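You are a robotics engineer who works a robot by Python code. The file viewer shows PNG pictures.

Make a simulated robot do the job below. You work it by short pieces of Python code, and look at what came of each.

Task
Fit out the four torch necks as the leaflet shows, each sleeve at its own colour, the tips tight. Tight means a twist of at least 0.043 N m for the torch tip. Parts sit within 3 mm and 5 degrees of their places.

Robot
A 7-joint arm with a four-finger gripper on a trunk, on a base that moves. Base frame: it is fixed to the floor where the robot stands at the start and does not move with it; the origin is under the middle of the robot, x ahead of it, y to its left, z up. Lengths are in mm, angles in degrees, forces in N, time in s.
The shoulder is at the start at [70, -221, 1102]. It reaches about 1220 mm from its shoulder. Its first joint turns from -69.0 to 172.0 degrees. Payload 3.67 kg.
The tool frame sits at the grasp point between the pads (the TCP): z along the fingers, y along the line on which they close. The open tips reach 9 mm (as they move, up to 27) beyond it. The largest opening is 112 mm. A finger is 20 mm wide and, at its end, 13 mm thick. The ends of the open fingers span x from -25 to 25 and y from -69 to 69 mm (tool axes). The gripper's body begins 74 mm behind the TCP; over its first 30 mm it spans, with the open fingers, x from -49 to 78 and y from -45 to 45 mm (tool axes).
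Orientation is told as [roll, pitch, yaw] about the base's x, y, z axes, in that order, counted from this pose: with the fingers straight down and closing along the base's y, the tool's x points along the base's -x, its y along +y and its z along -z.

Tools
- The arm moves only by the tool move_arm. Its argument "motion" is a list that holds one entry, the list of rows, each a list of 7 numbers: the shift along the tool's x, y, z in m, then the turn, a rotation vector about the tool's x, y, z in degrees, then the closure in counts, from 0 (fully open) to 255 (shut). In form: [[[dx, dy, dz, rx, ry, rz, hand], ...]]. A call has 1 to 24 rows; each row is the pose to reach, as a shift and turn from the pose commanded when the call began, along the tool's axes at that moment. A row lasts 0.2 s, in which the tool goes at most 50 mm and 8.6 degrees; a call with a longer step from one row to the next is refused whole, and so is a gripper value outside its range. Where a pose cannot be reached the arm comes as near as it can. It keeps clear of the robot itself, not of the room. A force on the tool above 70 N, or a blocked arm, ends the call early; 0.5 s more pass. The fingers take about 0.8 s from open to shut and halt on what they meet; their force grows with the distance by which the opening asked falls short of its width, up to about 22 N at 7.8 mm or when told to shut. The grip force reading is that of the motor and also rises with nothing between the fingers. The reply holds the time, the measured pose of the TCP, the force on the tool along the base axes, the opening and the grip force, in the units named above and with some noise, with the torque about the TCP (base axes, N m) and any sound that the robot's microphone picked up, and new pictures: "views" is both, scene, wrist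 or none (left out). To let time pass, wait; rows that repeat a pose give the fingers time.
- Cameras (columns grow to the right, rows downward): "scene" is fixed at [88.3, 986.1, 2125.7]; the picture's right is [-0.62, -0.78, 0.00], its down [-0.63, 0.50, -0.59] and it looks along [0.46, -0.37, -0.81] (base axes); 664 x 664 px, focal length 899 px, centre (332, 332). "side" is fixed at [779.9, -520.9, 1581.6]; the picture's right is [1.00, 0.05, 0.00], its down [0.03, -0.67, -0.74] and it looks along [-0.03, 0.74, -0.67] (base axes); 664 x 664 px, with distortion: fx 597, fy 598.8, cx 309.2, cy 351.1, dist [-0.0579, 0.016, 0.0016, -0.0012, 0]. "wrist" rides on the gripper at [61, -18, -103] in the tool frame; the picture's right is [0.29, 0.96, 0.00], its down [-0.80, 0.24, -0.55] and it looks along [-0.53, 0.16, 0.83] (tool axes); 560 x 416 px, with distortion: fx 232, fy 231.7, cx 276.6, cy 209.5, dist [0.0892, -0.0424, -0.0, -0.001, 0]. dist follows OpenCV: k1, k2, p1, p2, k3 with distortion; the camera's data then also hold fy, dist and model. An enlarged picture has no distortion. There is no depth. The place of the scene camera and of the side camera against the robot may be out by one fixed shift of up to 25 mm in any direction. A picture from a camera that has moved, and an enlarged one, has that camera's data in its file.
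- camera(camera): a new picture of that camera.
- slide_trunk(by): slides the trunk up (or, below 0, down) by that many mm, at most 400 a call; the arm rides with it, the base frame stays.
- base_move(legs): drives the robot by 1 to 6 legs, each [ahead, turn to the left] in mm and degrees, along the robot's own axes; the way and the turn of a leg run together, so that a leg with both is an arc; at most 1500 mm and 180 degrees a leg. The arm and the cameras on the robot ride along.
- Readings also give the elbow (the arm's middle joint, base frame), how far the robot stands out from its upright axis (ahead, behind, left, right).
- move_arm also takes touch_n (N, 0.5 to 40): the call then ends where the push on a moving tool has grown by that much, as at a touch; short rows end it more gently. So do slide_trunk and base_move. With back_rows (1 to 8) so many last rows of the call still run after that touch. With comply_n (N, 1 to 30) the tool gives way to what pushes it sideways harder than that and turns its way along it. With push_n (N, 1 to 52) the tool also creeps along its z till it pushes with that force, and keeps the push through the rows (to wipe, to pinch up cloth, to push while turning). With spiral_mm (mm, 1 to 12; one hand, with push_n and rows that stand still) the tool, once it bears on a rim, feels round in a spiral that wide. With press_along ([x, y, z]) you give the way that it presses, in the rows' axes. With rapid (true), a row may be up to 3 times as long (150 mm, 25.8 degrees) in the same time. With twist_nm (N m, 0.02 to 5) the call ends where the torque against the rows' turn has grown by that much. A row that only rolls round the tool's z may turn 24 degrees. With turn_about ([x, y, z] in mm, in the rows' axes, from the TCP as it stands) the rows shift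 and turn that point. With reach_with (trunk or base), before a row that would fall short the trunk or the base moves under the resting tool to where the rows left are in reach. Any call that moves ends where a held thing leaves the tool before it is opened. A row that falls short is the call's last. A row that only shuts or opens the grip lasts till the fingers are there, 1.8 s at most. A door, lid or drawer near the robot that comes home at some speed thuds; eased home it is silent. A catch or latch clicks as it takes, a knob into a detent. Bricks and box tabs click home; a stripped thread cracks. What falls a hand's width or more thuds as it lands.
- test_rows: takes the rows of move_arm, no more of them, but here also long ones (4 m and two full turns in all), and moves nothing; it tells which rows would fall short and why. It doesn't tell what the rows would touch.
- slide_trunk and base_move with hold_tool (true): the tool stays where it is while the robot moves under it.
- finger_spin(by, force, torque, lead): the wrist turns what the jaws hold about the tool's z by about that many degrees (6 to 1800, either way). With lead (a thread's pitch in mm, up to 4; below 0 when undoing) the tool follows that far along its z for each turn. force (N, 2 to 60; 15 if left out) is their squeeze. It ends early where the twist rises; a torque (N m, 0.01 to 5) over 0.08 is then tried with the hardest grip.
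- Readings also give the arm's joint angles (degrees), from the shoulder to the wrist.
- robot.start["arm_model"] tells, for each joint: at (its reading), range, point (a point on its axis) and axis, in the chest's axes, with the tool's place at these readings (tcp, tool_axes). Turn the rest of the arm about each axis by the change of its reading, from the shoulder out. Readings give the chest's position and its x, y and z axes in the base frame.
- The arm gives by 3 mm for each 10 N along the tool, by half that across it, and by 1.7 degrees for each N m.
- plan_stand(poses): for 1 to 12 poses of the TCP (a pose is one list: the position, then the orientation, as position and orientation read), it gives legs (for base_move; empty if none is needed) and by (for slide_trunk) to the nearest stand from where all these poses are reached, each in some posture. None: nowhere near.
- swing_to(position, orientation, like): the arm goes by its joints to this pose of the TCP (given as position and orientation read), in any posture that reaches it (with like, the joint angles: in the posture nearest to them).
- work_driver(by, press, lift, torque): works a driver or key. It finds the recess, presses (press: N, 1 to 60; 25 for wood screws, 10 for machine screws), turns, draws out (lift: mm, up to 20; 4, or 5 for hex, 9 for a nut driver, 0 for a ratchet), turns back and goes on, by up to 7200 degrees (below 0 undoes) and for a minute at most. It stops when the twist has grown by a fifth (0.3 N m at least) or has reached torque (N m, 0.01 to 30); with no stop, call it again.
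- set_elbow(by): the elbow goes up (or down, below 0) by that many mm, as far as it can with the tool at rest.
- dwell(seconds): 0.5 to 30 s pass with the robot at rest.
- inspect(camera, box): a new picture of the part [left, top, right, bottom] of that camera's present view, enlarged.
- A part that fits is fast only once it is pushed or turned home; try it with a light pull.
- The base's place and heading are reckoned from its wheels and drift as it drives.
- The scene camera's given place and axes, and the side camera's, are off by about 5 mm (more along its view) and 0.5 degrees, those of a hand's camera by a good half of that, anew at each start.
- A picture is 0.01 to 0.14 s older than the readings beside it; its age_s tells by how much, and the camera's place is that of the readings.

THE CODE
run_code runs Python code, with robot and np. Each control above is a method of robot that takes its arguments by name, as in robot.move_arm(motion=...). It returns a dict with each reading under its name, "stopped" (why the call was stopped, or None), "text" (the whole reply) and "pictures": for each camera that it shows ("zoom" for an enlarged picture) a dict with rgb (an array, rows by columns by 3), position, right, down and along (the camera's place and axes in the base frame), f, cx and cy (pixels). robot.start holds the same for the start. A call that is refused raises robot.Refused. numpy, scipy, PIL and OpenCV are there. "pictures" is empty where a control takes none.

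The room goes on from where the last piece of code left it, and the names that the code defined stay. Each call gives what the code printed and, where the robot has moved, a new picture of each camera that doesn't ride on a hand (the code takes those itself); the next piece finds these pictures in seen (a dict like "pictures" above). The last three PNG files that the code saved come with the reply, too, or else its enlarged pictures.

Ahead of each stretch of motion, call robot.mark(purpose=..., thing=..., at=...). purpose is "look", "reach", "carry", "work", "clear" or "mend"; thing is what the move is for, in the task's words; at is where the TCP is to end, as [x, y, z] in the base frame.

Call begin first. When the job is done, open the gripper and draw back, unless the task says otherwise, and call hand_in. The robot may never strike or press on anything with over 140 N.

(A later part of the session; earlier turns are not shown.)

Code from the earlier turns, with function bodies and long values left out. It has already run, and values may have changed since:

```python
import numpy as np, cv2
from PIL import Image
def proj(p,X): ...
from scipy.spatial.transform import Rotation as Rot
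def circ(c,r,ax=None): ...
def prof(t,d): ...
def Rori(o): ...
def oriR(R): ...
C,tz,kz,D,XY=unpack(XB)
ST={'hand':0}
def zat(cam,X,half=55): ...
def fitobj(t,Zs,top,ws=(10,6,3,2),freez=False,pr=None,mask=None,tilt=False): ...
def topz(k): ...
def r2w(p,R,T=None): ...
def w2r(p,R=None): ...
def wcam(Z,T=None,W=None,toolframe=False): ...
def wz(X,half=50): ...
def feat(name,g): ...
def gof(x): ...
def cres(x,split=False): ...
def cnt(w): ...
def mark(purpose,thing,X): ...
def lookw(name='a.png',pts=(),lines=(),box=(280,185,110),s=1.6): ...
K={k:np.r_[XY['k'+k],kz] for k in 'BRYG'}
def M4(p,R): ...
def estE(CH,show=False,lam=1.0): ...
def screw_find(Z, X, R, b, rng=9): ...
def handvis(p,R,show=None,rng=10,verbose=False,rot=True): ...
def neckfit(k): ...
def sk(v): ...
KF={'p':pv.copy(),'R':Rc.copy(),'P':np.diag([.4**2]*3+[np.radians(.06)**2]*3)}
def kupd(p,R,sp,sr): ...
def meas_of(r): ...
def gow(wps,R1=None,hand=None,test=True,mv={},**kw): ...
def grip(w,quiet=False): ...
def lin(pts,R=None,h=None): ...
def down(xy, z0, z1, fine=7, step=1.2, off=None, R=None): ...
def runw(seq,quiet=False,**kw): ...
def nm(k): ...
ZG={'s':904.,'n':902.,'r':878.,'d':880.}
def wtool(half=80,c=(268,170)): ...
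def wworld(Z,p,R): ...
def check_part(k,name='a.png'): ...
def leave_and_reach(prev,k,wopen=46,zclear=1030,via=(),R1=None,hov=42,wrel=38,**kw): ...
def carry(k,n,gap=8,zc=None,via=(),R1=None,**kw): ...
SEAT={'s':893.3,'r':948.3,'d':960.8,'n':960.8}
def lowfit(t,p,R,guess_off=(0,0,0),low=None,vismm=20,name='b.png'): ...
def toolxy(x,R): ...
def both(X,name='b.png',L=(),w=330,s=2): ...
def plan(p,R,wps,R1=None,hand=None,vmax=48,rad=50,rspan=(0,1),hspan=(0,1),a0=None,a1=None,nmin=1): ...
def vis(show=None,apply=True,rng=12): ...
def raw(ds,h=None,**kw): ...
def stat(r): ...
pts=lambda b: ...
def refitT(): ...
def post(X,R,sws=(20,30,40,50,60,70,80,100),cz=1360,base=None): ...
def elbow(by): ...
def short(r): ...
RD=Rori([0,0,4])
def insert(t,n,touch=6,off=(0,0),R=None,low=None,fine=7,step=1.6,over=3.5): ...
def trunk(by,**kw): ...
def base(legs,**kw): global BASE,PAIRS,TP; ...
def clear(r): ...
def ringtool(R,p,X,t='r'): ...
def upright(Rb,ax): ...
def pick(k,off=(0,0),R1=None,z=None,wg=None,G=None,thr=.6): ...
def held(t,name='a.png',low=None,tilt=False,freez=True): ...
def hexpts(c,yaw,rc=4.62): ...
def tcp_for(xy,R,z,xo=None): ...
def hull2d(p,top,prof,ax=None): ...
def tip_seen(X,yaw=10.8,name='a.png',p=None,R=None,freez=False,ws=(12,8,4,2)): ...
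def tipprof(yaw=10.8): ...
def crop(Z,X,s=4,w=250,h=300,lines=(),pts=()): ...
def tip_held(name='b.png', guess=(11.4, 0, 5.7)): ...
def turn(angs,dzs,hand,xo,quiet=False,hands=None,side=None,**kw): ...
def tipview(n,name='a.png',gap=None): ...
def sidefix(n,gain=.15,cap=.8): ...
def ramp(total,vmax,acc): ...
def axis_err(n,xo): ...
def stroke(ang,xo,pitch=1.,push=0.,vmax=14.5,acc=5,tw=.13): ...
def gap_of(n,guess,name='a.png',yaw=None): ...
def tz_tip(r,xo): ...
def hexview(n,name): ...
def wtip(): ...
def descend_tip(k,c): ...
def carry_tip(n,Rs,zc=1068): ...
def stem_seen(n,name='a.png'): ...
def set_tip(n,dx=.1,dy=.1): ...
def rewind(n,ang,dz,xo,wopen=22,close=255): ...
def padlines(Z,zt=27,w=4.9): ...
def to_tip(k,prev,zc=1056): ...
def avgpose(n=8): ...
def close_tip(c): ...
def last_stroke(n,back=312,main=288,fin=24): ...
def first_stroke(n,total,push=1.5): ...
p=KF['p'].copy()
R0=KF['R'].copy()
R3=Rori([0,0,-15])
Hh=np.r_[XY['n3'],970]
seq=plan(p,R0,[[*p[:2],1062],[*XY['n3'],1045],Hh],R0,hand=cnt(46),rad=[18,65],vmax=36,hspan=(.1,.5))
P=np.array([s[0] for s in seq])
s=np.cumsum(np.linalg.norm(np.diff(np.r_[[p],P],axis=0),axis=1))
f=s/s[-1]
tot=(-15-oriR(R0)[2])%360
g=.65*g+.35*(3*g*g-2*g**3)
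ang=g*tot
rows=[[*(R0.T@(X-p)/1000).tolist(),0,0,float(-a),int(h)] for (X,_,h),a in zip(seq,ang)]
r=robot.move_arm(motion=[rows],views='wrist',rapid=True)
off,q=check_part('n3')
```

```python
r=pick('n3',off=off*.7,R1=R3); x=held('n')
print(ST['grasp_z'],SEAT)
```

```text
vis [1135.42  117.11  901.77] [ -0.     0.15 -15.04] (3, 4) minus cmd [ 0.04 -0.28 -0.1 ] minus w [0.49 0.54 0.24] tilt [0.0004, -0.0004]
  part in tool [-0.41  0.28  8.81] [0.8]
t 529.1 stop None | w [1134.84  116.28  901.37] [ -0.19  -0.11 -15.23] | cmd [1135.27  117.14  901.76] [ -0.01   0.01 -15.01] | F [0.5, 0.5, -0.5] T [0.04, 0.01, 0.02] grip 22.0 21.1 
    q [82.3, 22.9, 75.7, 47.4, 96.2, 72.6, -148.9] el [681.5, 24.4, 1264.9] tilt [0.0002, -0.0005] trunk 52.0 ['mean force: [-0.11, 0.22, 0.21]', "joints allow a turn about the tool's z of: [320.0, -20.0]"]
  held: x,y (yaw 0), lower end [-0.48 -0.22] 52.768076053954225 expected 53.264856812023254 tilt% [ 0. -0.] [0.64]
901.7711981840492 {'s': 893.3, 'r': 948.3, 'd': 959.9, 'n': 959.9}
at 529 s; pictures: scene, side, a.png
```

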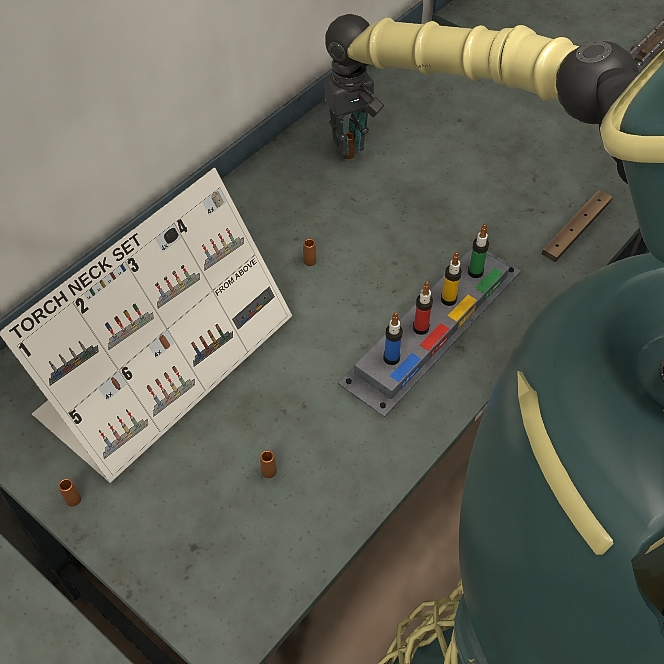

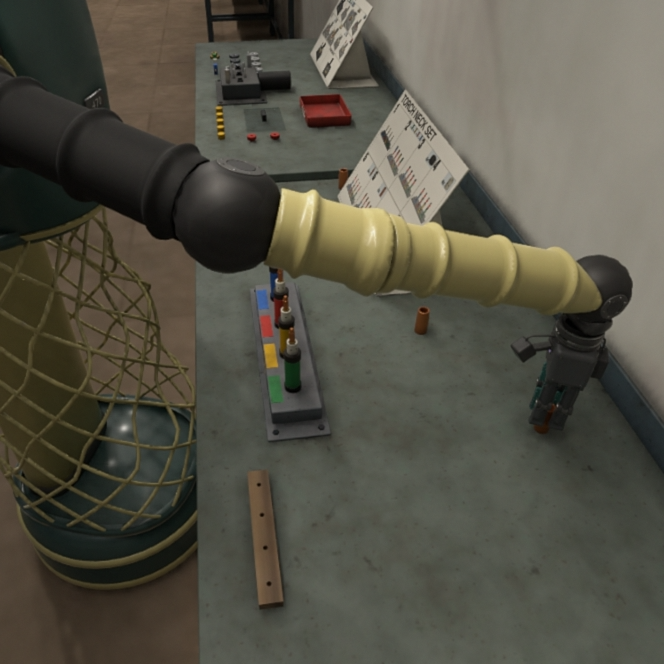

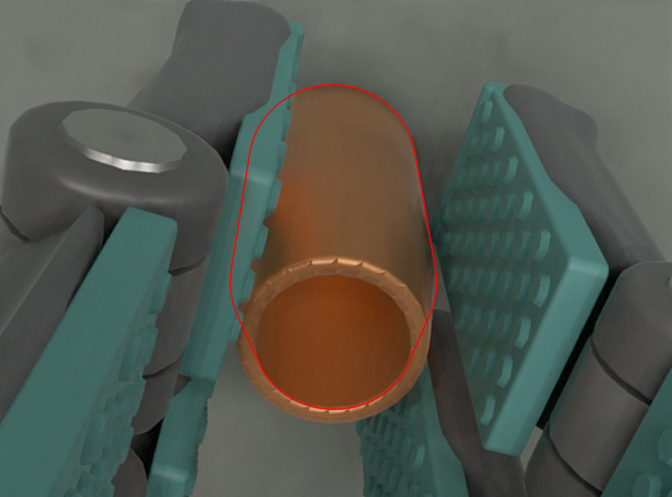

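```python
def carry_noz(k,n,via=(),vmax=40,rad=None):
    low=ST['grasp_z']-tz
    r=carry(k,n,gap=7,zc=K[n][2]+low+64,vmax=vmax,via=via,rad=rad or [110]*(1+len(via))+[28]); clear(r)
    p,Rv,nn=vis(); x=held('n'); b=lowfit('n',KF['p'],KF['R']); print('  lower end minus neck',b-K[n]); return x,b
x,b=carry_noz('n3','G',vmax=38)
```

```text
t 534.0 stop None | w [ 736.54  155.91 1043.41] [0.   0.18 4.  ] | cmd [ 735.74  156.15 1043.13] [0.   0.01 4.  ] | F [0.5, 0.0, -0.4] T [-0.01, 0.01, 0.01] grip 22.0 20.7 
    q [96.1, 61.3, 72.7, 125.1, 85.7, 78.7, -128.9] el [439.8, -209.1, 1363.5] tilt [0.0001, -0.0007] trunk 52.0 ["joints allow a turn about the tool's z of: [300.0, -40.0]"]
  forearm axis to leaflet edge 462 wrist u 753 wrist z 1264 chest z 1344.3
  vis [ 735.61  155.86 1042.54] [0.13 0.07 3.88] (4, 4) minus cmd [-0.14 -0.29 -0.59] minus w [-0.93 -0.06 -0.87] tilt [0.0001, -0.0007]
  held: x,y (yaw 0), lower end [-0.54 -0.23] 52.78194901940151 expected 53.264856812023254 tilt% [ 0. -0.] [0.56]
  lower end [734.85 155.97 989.48] off tool axis [-0.78  0.04] low 53.2197267067749 [0.19, 0.23]
  lower end minus neck [-0.38 -0.34  6.88]
at 534 s; pictures: scene, side, a.png, b.png
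```

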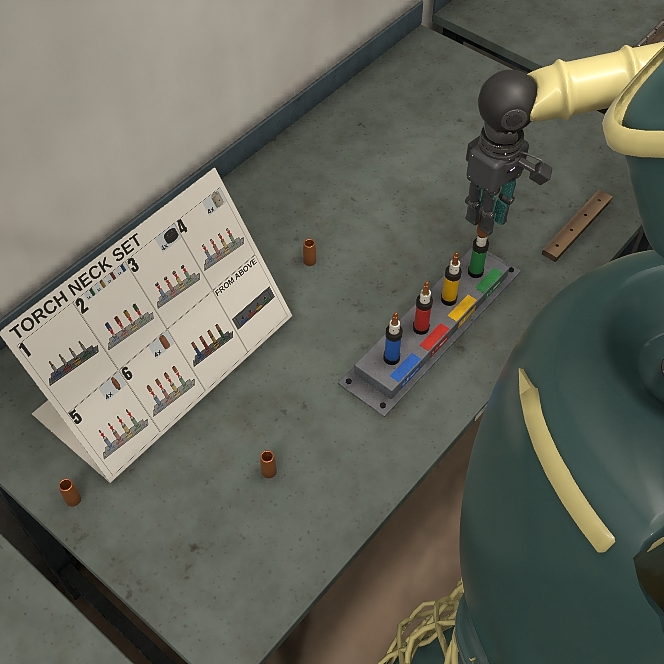

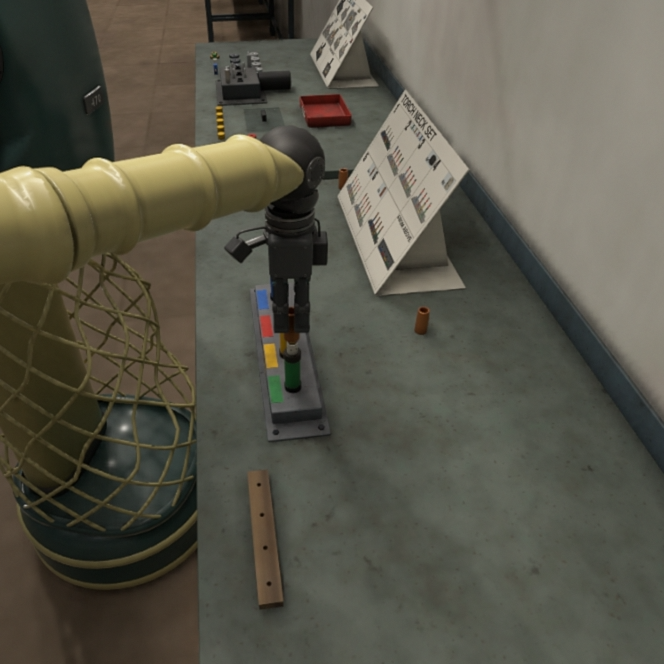

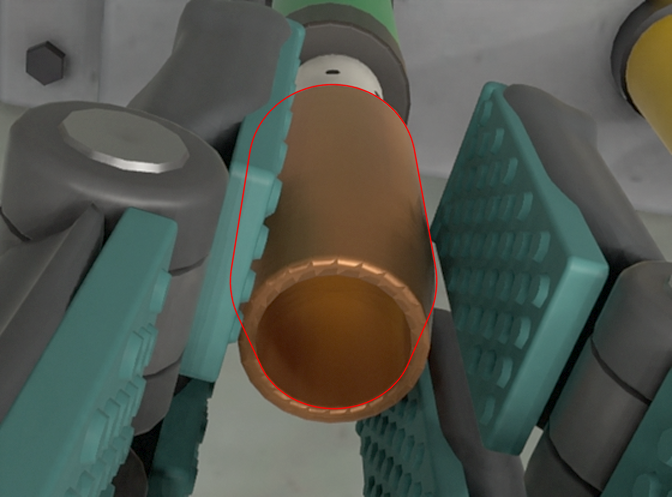

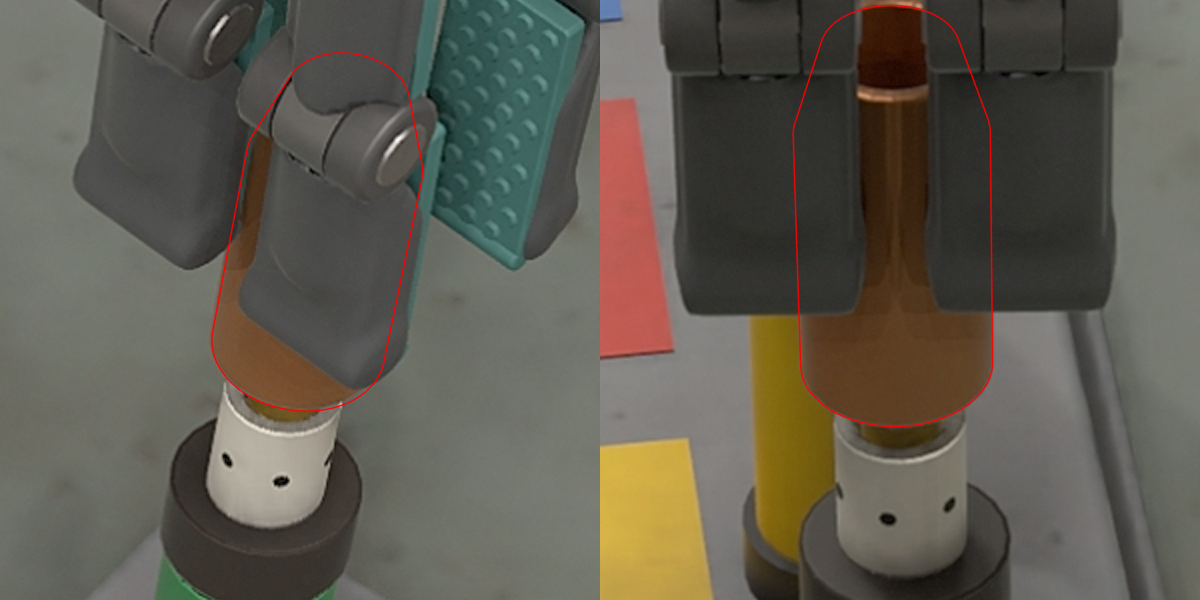

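```python
def put_noz(n,x,b,touch=6):
    low=ST['grasp_z']-tz; o=.6*(b[:2]-(KF['p']+KF['R']@[0,0,low])[:2])+.4*toolxy(x,KF['R'])
    e=insert('n',n,touch=touch,off=-o); print(ST['r']['stopped'],ST['r']['text'].split('\n')[-3:])
    x=held('n'); both(K[n]+[0,0,-10],L=[(np.r_[K[n][:2],SEAT['n']+D['n'][1]],prof('n',D['n']))]); return e
e=put_noz('G',x,b)
```

```text
t 536.1 stop stopped in row 7: the force on the tool changed by as much a | w [ 736.93  156.85 1025.97] [-0.12  0.11  4.02] | cmd [ 735.91  156.4  1025.97] [0. 0. 4.] | F [2.1, -0.7, -4.0] T [-0.03, -0.05, 0.04] grip 22.0 20.4 
    q [95.3, 60.9, 71.5, 124.7, 84.2, 77.3, -128.6] el [441.7, -208.8, 1358.1] tilt [0.0003, -0.0007] trunk 47.0 ["joints allow a turn about the tool's z of: [300.0, -40.0]"]
  vis [ 736.64  156.43 1025.69] [0.07 0.08 3.9 ] (4, 4) minus cmd [ 0.73  0.03 -0.28] minus w [-0.29 -0.42 -0.28] tilt [0.0003, -0.0007]
  seat error 12.53
stopped in row 7: the force on the tool changed by as much as was asked; the commanded pose now lies on the row's line, as far along as the tool got ['chest axes: [[0.9882, -0.1529, -0.0004], [0.1529, 0.9882, 0.0007], [0.0003, -0.0007, 1.0]]', 'stops so far: 1', "stopped in row 7: the force on the tool changed by as much as was asked; the commanded pose now lies on the row's line, as far along as the tool got"]
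  held: x,y (yaw 0), lower end [-0.67 -0.29] 52.5909643044801 expected 53.264856812023254 tilt% [0. 0.] [0.53]
at 536 s; pictures: scene, side, a.png, b.png
```

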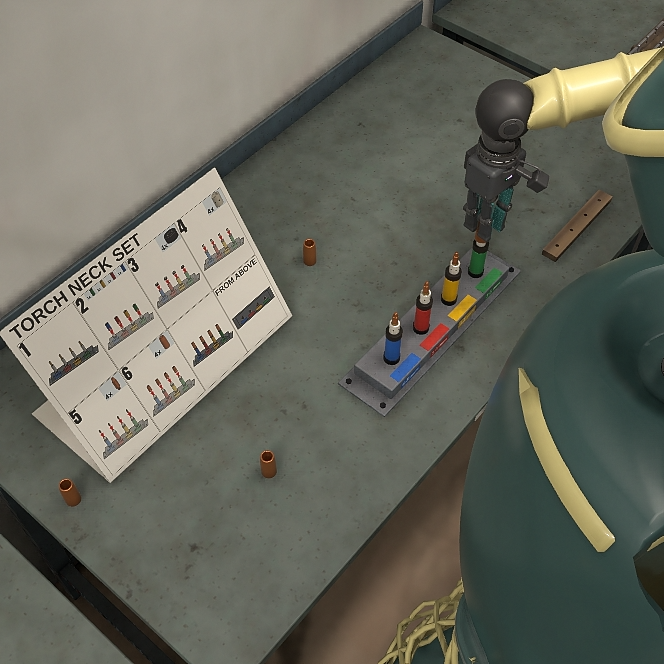

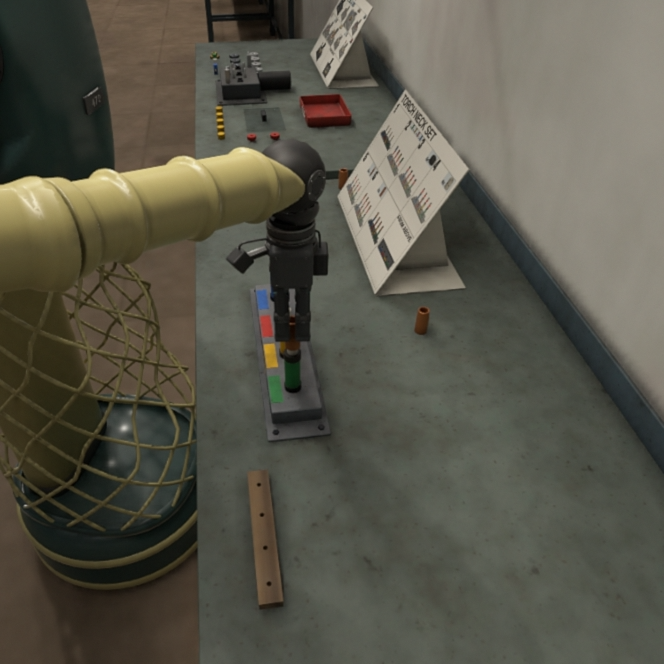

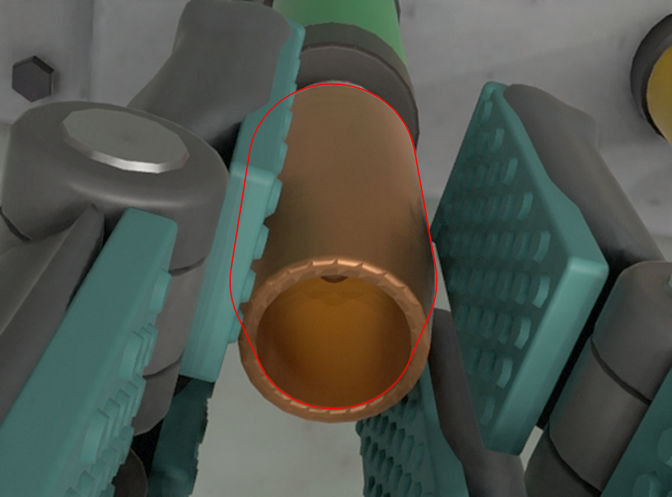

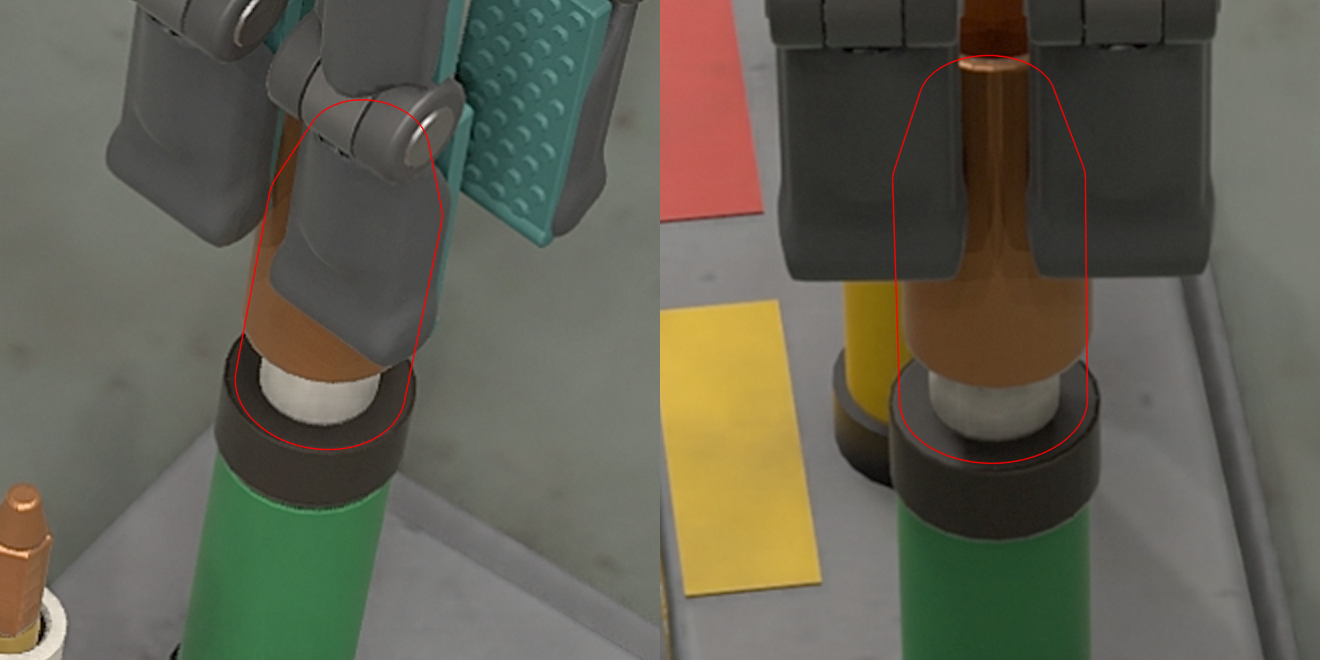

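```python
low=ST['grasp_z']-tz; zs=SEAT['n']+low
mark('work','nozzle',np.r_[K['G'][:2],zs])
xy=KF['p'][:2]+np.array([.25,-.05]); z0=KF['p'][2]
zz=list(np.linspace(z0,zs-5.5,9)[1:])
r=runw(lin([[*xy,z] for z in zz+[zz[-1]]*2]),touch_n=26); print(r['text'])
p,Rv,nn=vis(apply=False); x=held('n'); print('seat error',p[2]-(D['n'][1]-x[2])-.5-SEAT['n'])
both(K['G']+[0,0,-10],L=[(np.r_[K['G'][:2],SEAT['n']+D['n'][1]],prof('n',D['n']))])
```

```text
t 538.3 stop None | w [ 736.31  156.45 1014.09] [-0.03  0.03  3.96] | cmd [ 736.17  156.36 1008.37] [-0.  0.  4.] | F [0.0, -0.3, 10.8] T [-0.02, -0.01, 0.01] grip 22.0 21.2 
    q [94.6, 60.7, 70.7, 124.3, 83.2, 76.3, -128.6] el [440.8, -208.3, 1355.5] tilt [-0.0004, -0.0002] trunk 47.0 ['mean force: [-0.28, 0.13, 10.68]', "joints allow a turn about the tool's z of: [300.0, -40.0]", 'heard: snap']
t: 538.3
position: [736.8, 153.7, 1014.3]
orientation: [-0.1, 0.1, 3.9]
force: [0.0, -0.3, 10.8]
mean force: [-0.28, 0.13, 10.68]
ft_torque: [-0.02, -0.01, 0.01]
grip_width: 22.0
finger_force: 21.2
joint angles: [94.6, 60.7, 70.7, 124.3, 83.2, 76.3, -128.6]
elbow: [440.8, -208.3, 1355.5]
joints allow a turn about the tool's z of: [300.0, -40.0]
trunk travel left (down, up): [-793.0, 47.0]
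robot x, y, heading: [195.2, 495.8, -8.6]
stands out: [648.0, 280.0, 300.0, 745.0]
chest position: [192.3, 495.7, 1344.2]
chest axes: [[0.9883, -0.1528, 0.0004], [0.1528, 0.9883, 0.0003], [-0.0004, -0.0002, 1.0]]
heard: snap
stops so far: 1
  vis [ 735.86  156.02 1013.77] [0.1  0.   3.92] (4, 4) minus cmd [-0.31 -0.33  5.4 ] minus w [-0.45 -0.43 -0.33] tilt [-0.0004, -0.0002]
  held: x,y (yaw 0), lower end [-0.84 -0.35] 51.993613587442596 expected 53.264856812023254 tilt% [0. 0.] [0.51]
seat error 1.3746678446868827
at 538 s; pictures: scene, side, a.png, b.png
```

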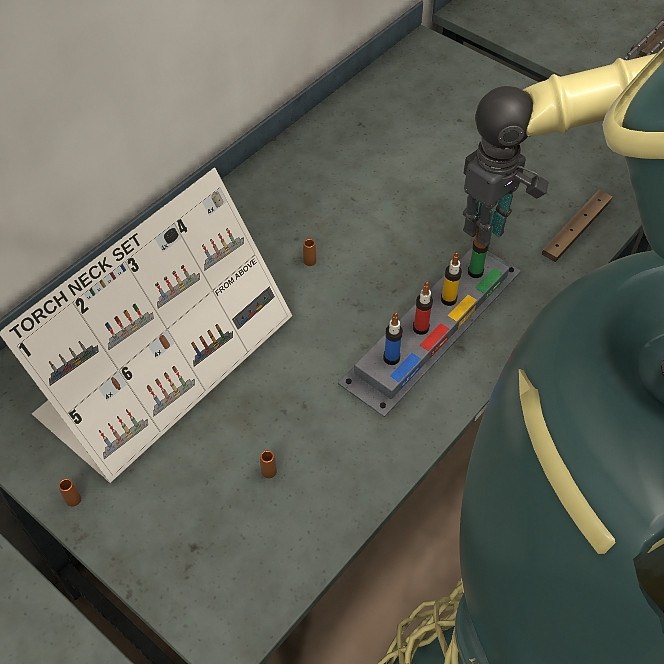

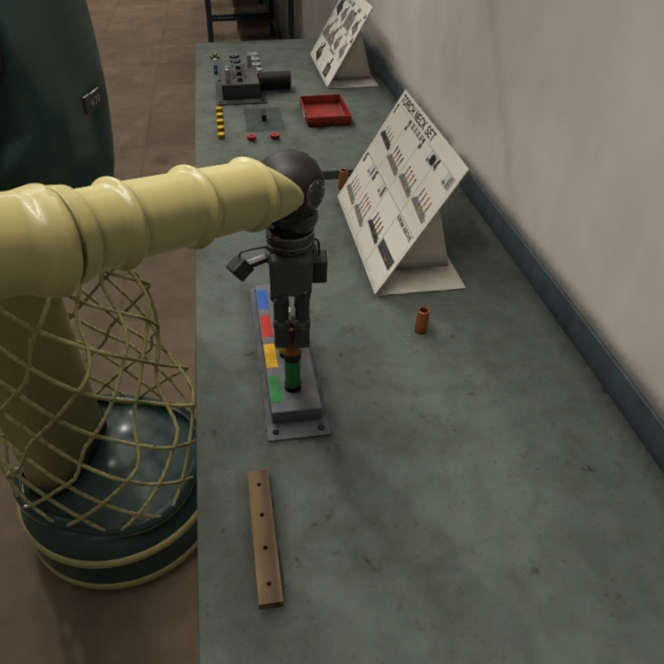

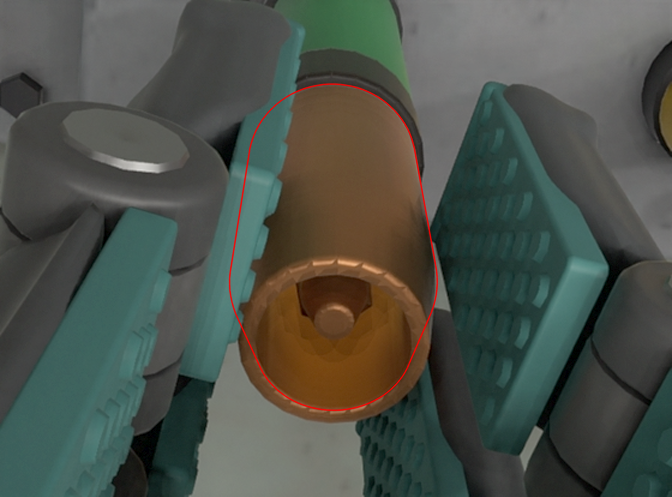

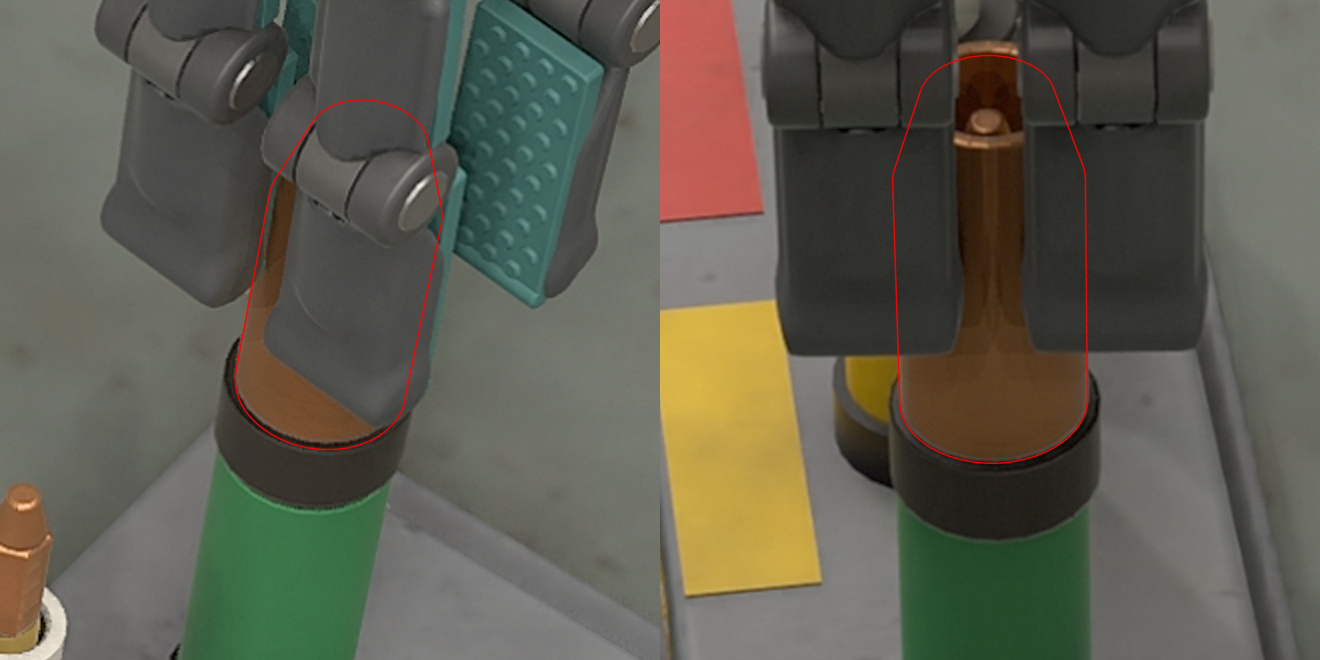

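```python
def noz_h(n,name='b.png'):
    X=np.r_[K[n][:2],SEAT['n']+D['n'][1]]; bot=np.r_[K[n][:2],SEAT['n']]
    Zs=[zat(c,bot+[0,0,5]) for c in('scene','side')]
    masks=[(lambda P,v=proj(Z,bot+[0,0,3])[1]:P[:,1]>v) for Z in Zs]
    x,info,_,H=fitobj('n',Zs,X,ws=(5,3,2),freez=True,mask=masks); print('  nozzle off its place',(x[:3]-X).round(2),info)
    Image.fromarray(np.hstack([crop(Z,bot,s=4,w=300,h=250,lines=[proj(Z,circ(bot,11.9))]) for Z in Zs])).save(name); return x[:3]-X
noz_h('G','a.png')
q=KF['p'].copy(); r=runw(lin([q-[0,0,d] for d in(1.5,3,3,3)]),touch_n=15)
p,Rv,nn=vis(apply=False); noz_h('G')
```

```text
nozzle off its place [ 0.2  -0.42  0.64] [0.18, 0.25]
t 539.3 stop None | w [ 735.51  156.71 1013.22] [-0.17  0.1   4.03] | cmd [ 736.14  156.42 1005.81] [-0.  0.  4.] | F [-0.4, -5.2, 18.4] T [-0.12, 0.03, 0.03] grip 22.0 21.1 
    q [94.6, 60.5, 70.6, 124.3, 83.0, 76.3, -128.4] el [444.3, -206.7, 1354.5] tilt [-0.0008, -0.0004] trunk 47.0 ['mean force: [-0.65, -4.76, 18.09]', "joints allow a turn about the tool's z of: [300.0, -40.0]"]
  vis [ 735.76  156.49 1013.23] [0.09 0.01 3.92] (4, 4) minus cmd [-0.38  0.06  7.43] minus w [ 0.25 -0.22  0.02] tilt [-0.0008, -0.0004]
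  nozzle off its place [ 0.32 -0.36  0.33] [0.23, 0.25]
at 539 s; pictures: scene, side, a.png, b.png
```

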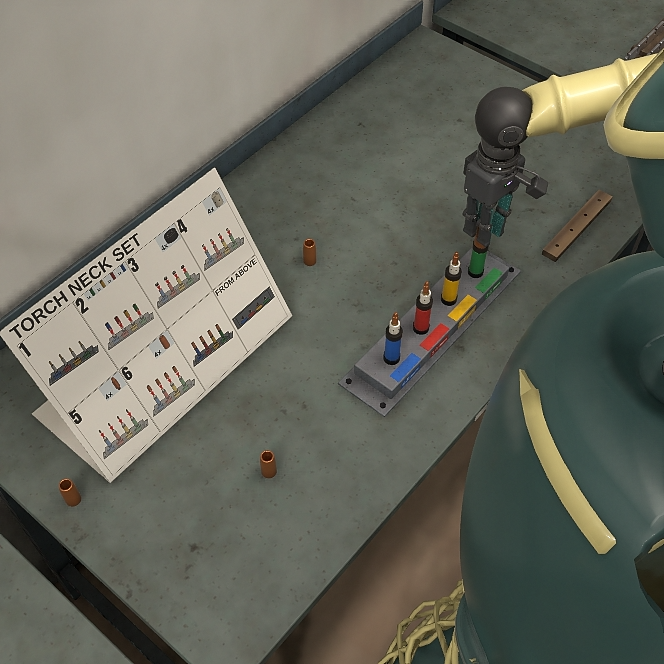

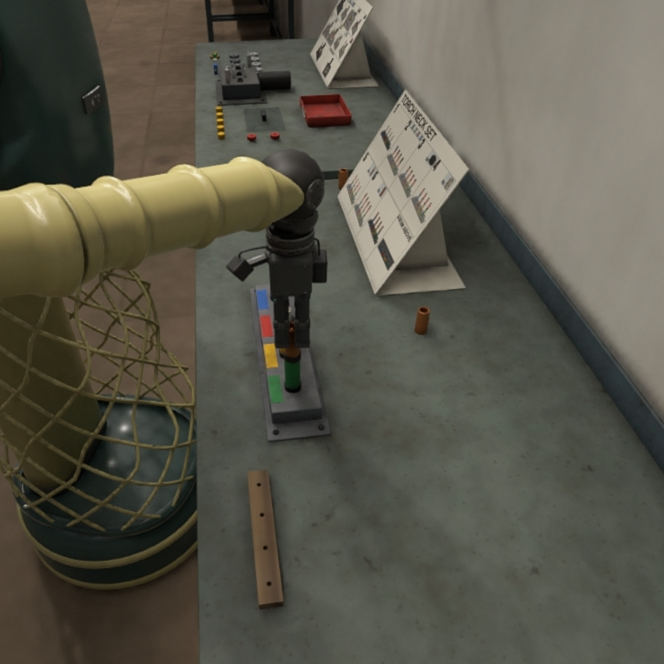

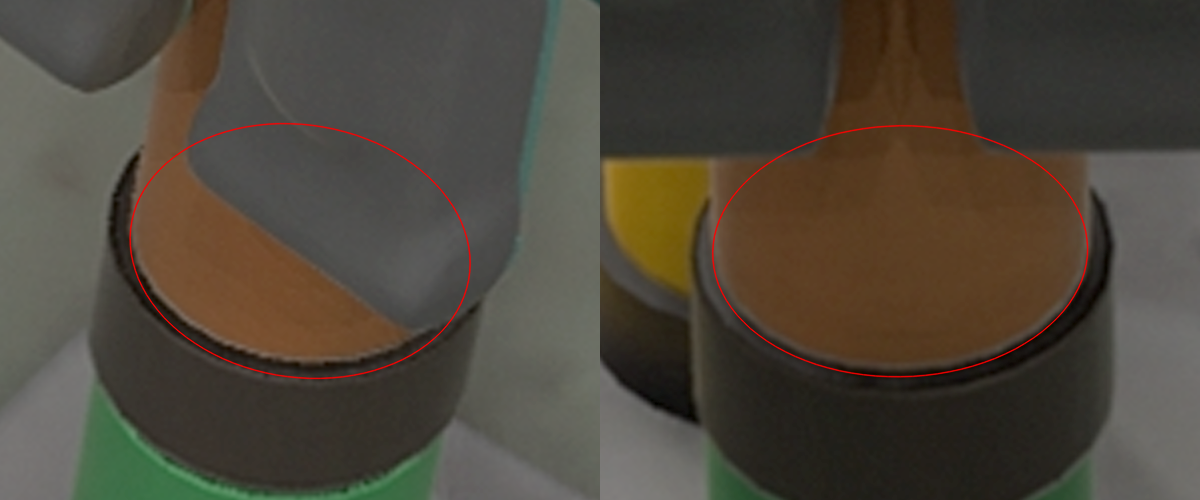

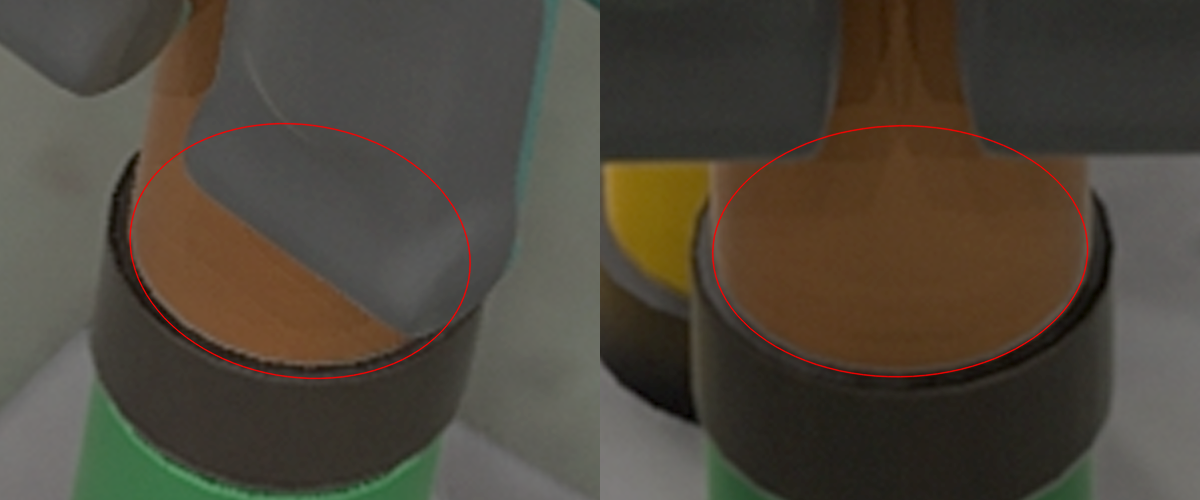

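```python
KF['p'][2]=1004.9
def let_go(zs):
    p=KF['p'].copy(); p[2]=zs; mark('clear','nozzle',np.r_[p[:2],1060])
    P0=KF['P'].copy(); r=runw([(p,KF['R'],ST['hand']),(p,KF['R'],cnt(38))],quiet=True); return r
def to_noz(k,R1=None,hov=45,via=(),vmax=42,zc=1066):
    p=KF['p'].copy(); Hh=np.r_[XY[k],topz(k)+hov]; mark('reach','nozzle',np.r_[XY[k],ZG['n']])
    r=gow([[*p[:2],zc],*via,*([] if via else [[*XY[k],zc-15]]),Hh],RD if R1 is None else R1,hand=cnt(46),rad=[20]+[80]*max(1,len(via)),vmax=vmax); clear(r); return r
let_go(1013.3); to_noz('n2'); off,q=check_part('n2'); noz_h('G')
```

```text
t 544.0 stop None | w [963.97 350.24 943.46] [ 0.05 -0.    3.85] | cmd [963.91 349.86 943.43] [ 0. -0.  4.] | F [-0.3, -0.2, 0.4] T [-0.01, 0.0, 0.02] grip 46.4 0.0 
    q [87.0, 26.6, 73.8, 89.4, 87.4, 72.5, -129.0] el [672.1, -6.9, 1315.8] tilt [0.0002, -0.0004] trunk 47.0 ["joints allow a turn about the tool's z of: [300.0, -40.0]"]
  forearm axis to leaflet edge 155 wrist u 1013 wrist z 1165 chest z 1347.5
  vis [963.68 350.71 943.54] [ 0.14 -0.08  3.86] (4, 4) minus cmd [-0.22  0.84  0.11] minus w [-0.29  0.47  0.08] tilt [0.0002, -0.0004]
  wrist sees n2 off by [-0.27 -0.06] [0.86]
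  nozzle off its place [ 0.4  -0.35  0.43] [0.28, 0.24]
at 544 s; pictures: scene, side, a.png, b.png
```

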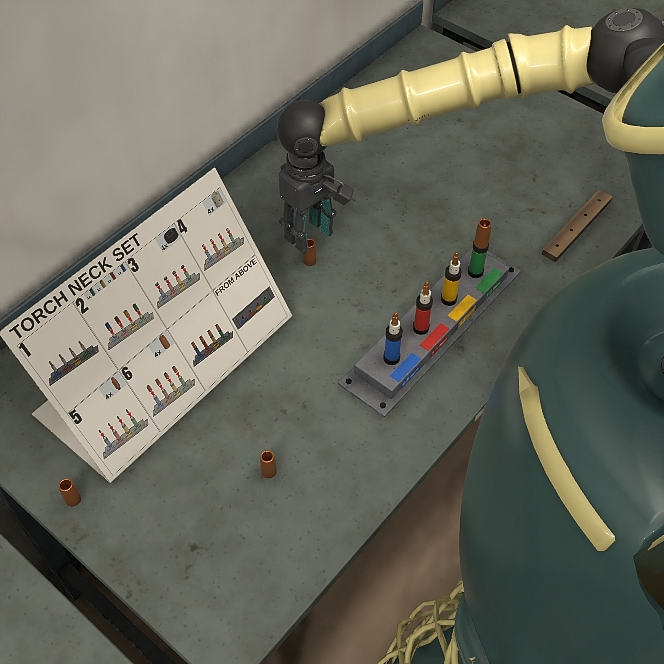

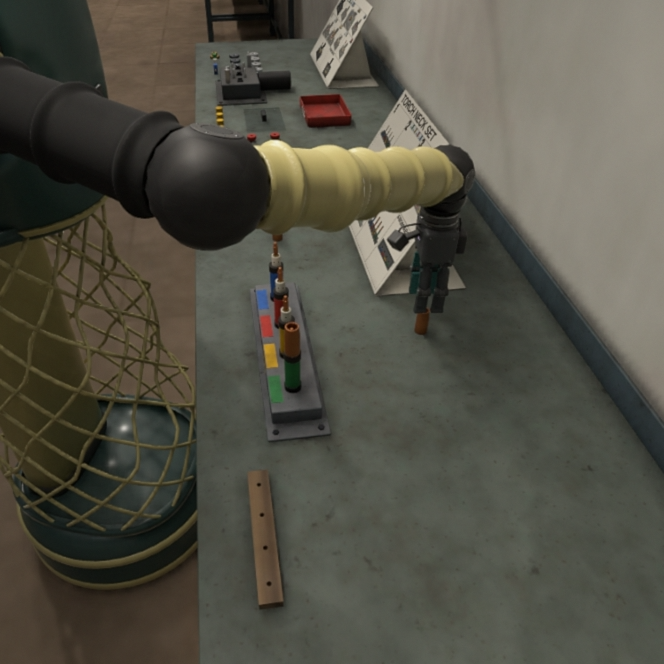

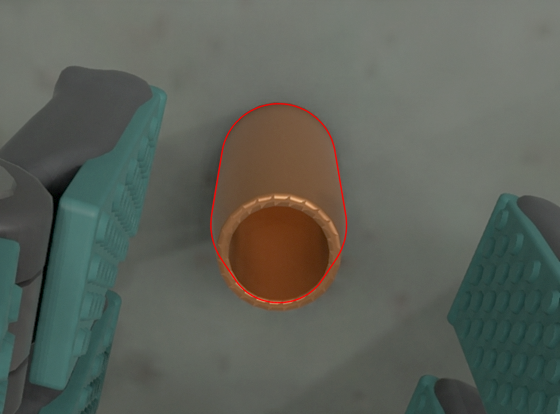

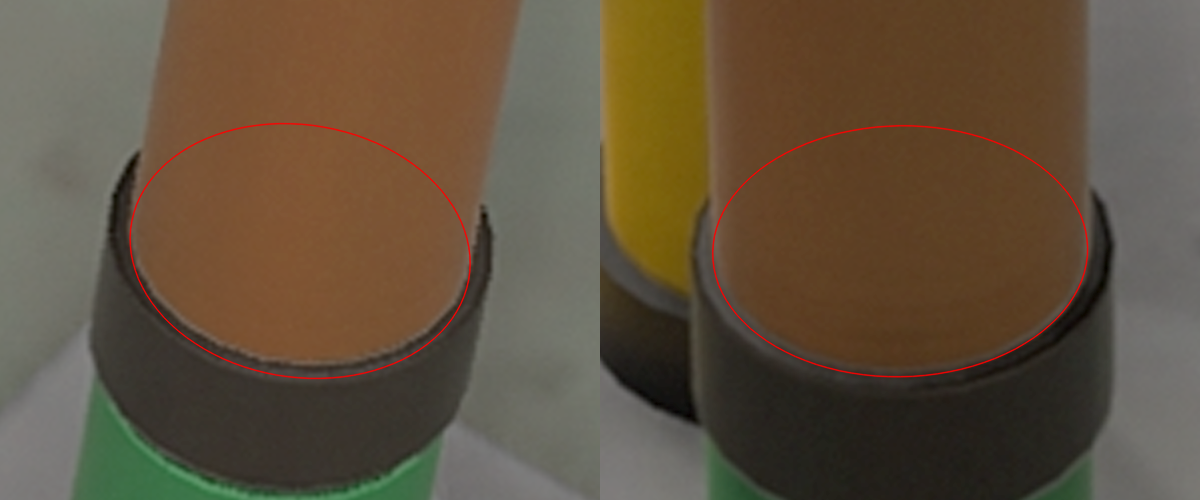

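```python
r=pick('n2',off=off*.7); x=held('n'); assert 20.5<r['grip_width']<24.5
x,b=carry_noz('n2','Y',rad=[100,28])
```

```text
vis [963.03 348.94 902.18] [0.14 0.   3.9 ] (3, 4) minus cmd [-0.57 -0.64  0.01] minus w [-0.23 -0.27 -0.59] tilt [0.0001, -0.0003]
  part in tool [-0.48  0.16  8.47] [0.78]
t 546.5 stop None | w [963.44 348.87 902.66] [0.24 0.08 3.92] | cmd [963.57 349.46 902.27] [0.01 0.   3.99] | F [0.6, 0.5, 0.5] T [0.02, 0.01, 0.01] grip 22.2 20.1 
    q [84.7, 25.8, 72.4, 87.5, 86.1, 69.9, -129.5] el [672.5, 0.0, 1292.6] tilt [0.0002, -0.0003] trunk 47.0 ['mean force: [0.09, 0.07, 0.32]', "joints allow a turn about the tool's z of: [300.0, -40.0]"]
  held: x,y (yaw 0), lower end [-0.07 -0.29] 53.59719612740363 expected 53.678528045749545 tilt% [-0.  0.] [0.57]
t 550.4 stop None | w [ 719.43  233.59 1042.95] [-0.09  0.12  3.97] | cmd [ 720.2   234.3  1043.18] [-0. -0.  4.] | F [0.6, -0.2, -0.8] T [0.06, -0.04, -0.04] grip 22.2 19.8 
    q [95.3, 54.2, 72.8, 128.5, 84.4, 78.1, -118.1] el [498.0, -181.3, 1370.2] tilt [0.0001, -0.0005] trunk 47.0 ["joints allow a turn about the tool's z of: [290.0, -50.0]"]
  forearm axis to leaflet edge 422 wrist u 753 wrist z 1264 chest z 1348.5
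  vis [ 720.47  233.99 1042.89] [0.1  0.02 3.84] (4, 4) minus cmd [ 0.27 -0.31 -0.29] minus w [ 1.05  0.4  -0.05] tilt [0.0001, -0.0005]
  held: x,y (yaw 0), lower end [-0.06 -0.26] 53.46367018708705 expected 53.678528045749545 tilt% [0. 0.] [0.53]
  lower end [720.38 233.51 989.07] off tool axis [-0.02 -0.57] low 53.90500169787031 [0.18, 0.26]
  lower end minus neck [-0.12 -1.07  6.47]
at 550 s; pictures: scene, side, a.png, b.png
```

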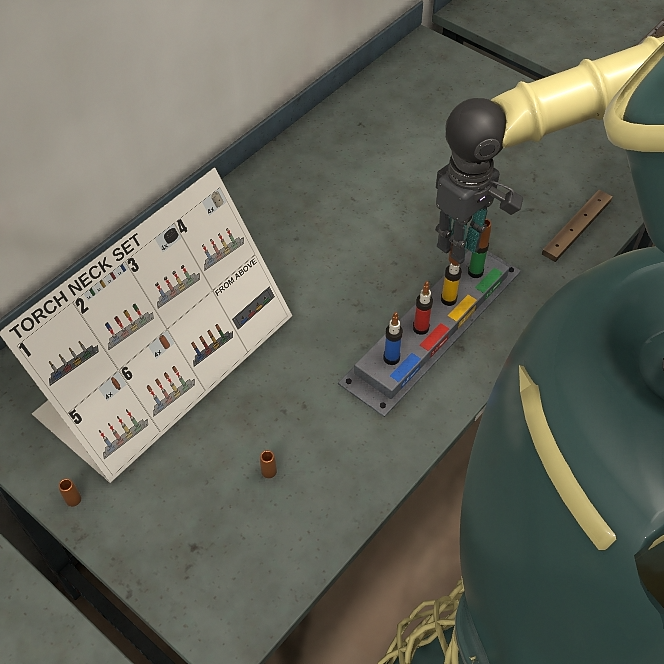

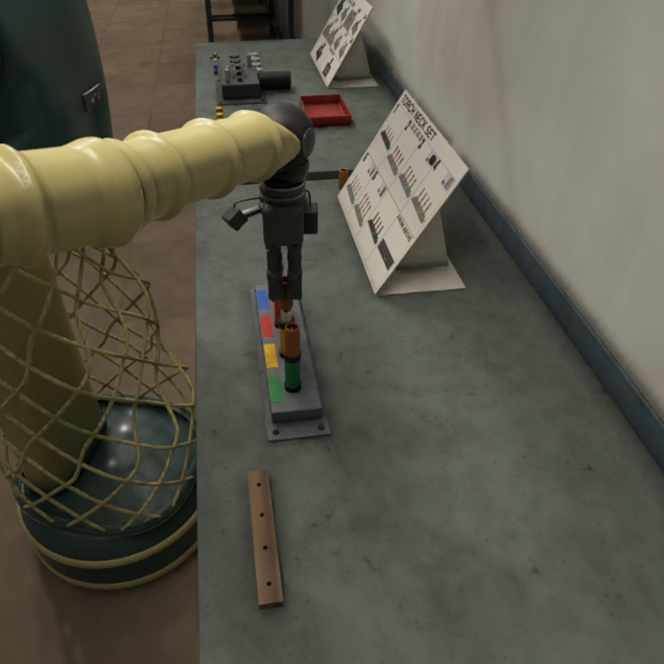

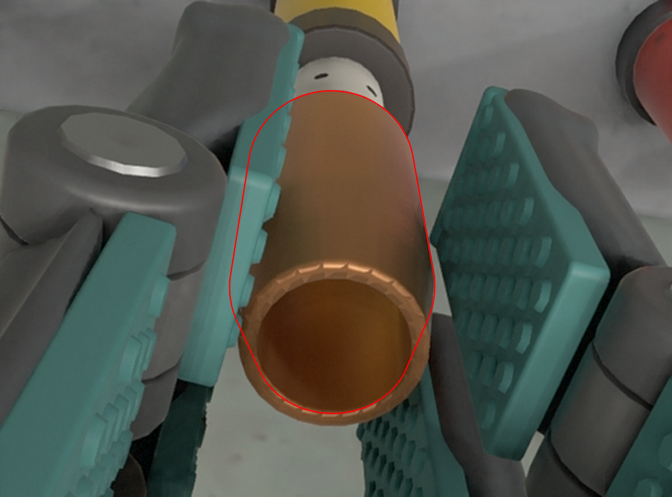

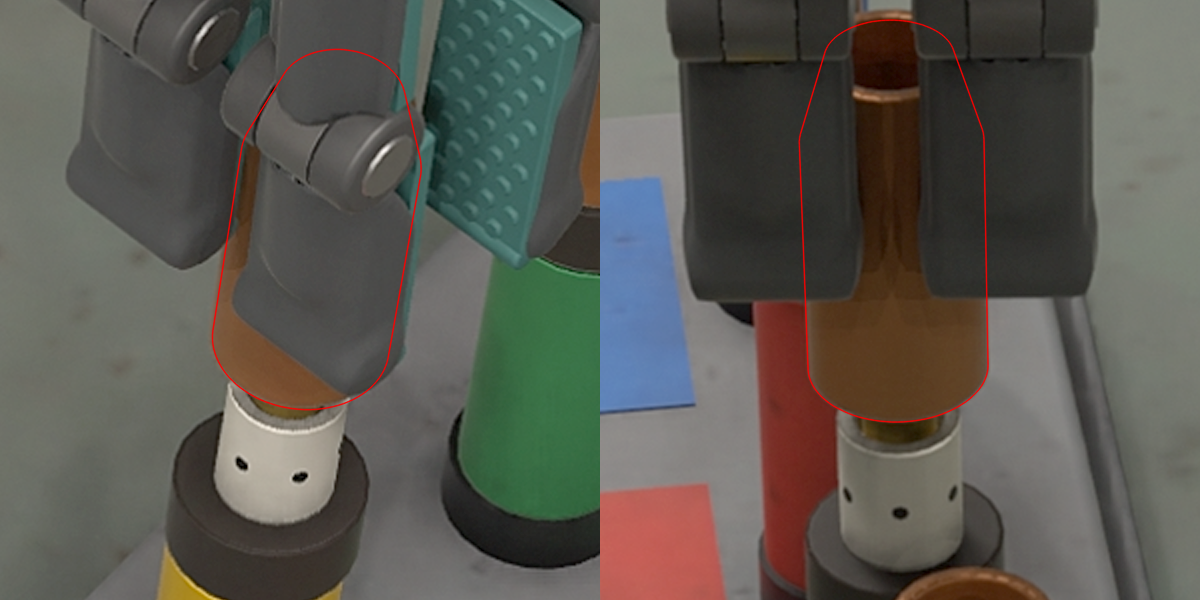

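```python
def push_noz(n,b,x):
    low=ST['grasp_z']-tz; zs=SEAT['n']+.4+low; p=KF['p'].copy()
    e1=K[n][:2]+[.3,-.35]-b[:2]; e2=K[n][:2]-((p+KF['R']@[0,0,low])[:2]+toolxy(x,KF['R'])); xy=p[:2]+.6*e1+.4*e2
    mark('work','nozzle',np.r_[xy,zs]); zd=980.4+low
    zz=[p[2]-2,p[2]-5,zd+1.5,zd-1,zd-4]+list(np.linspace(zd-4,zs-2,7)[1:])+[zs-4,zs-6,zs-7.5,zs-7.5]
    r=runw(lin([[*xy,z] for z in zz]),touch_n=26)
    if not r['stopped']: KF['p'][2]=zz[-1]
    pv,Rv,nn=vis(apply=False); d=noz_h(n); print('  heard',r.get('heard'),'hand over seat',pv[2]-zs); return r,zs,d
r,zs,d=push_noz('Y',b,x)
```

```text
t 553.6 stop None | w [ 721.3   234.76 1014.43] [-0.25 -0.22  3.97] | cmd [ 720.73  234.83 1006.6 ] [-0.01 -0.01  4.  ] | F [1.1, -2.7, 17.6] T [-0.08, -0.03, 0.04] grip 22.2 19.8 
    q [93.6, 53.4, 70.9, 127.7, 81.3, 76.0, -117.6] el [503.0, -176.4, 1359.3] tilt [-0.0007, -0.0003] trunk 43.0 ["joints allow a turn about the tool's z of: [290.0, -50.0]", 'heard: snap']
  vis [ 720.86  235.31 1013.84] [ 0.06 -0.14  3.92] (4, 4) minus cmd [0.14 0.47 7.37] minus w [-0.44  0.54 -0.59] tilt [-0.0007, -0.0003]
  nozzle off its place [1.36 0.13 0.02] [0.21, 0.16]
  heard snap hand over seat -0.13463150015081737
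at 554 s; pictures: scene, side, b.png
```

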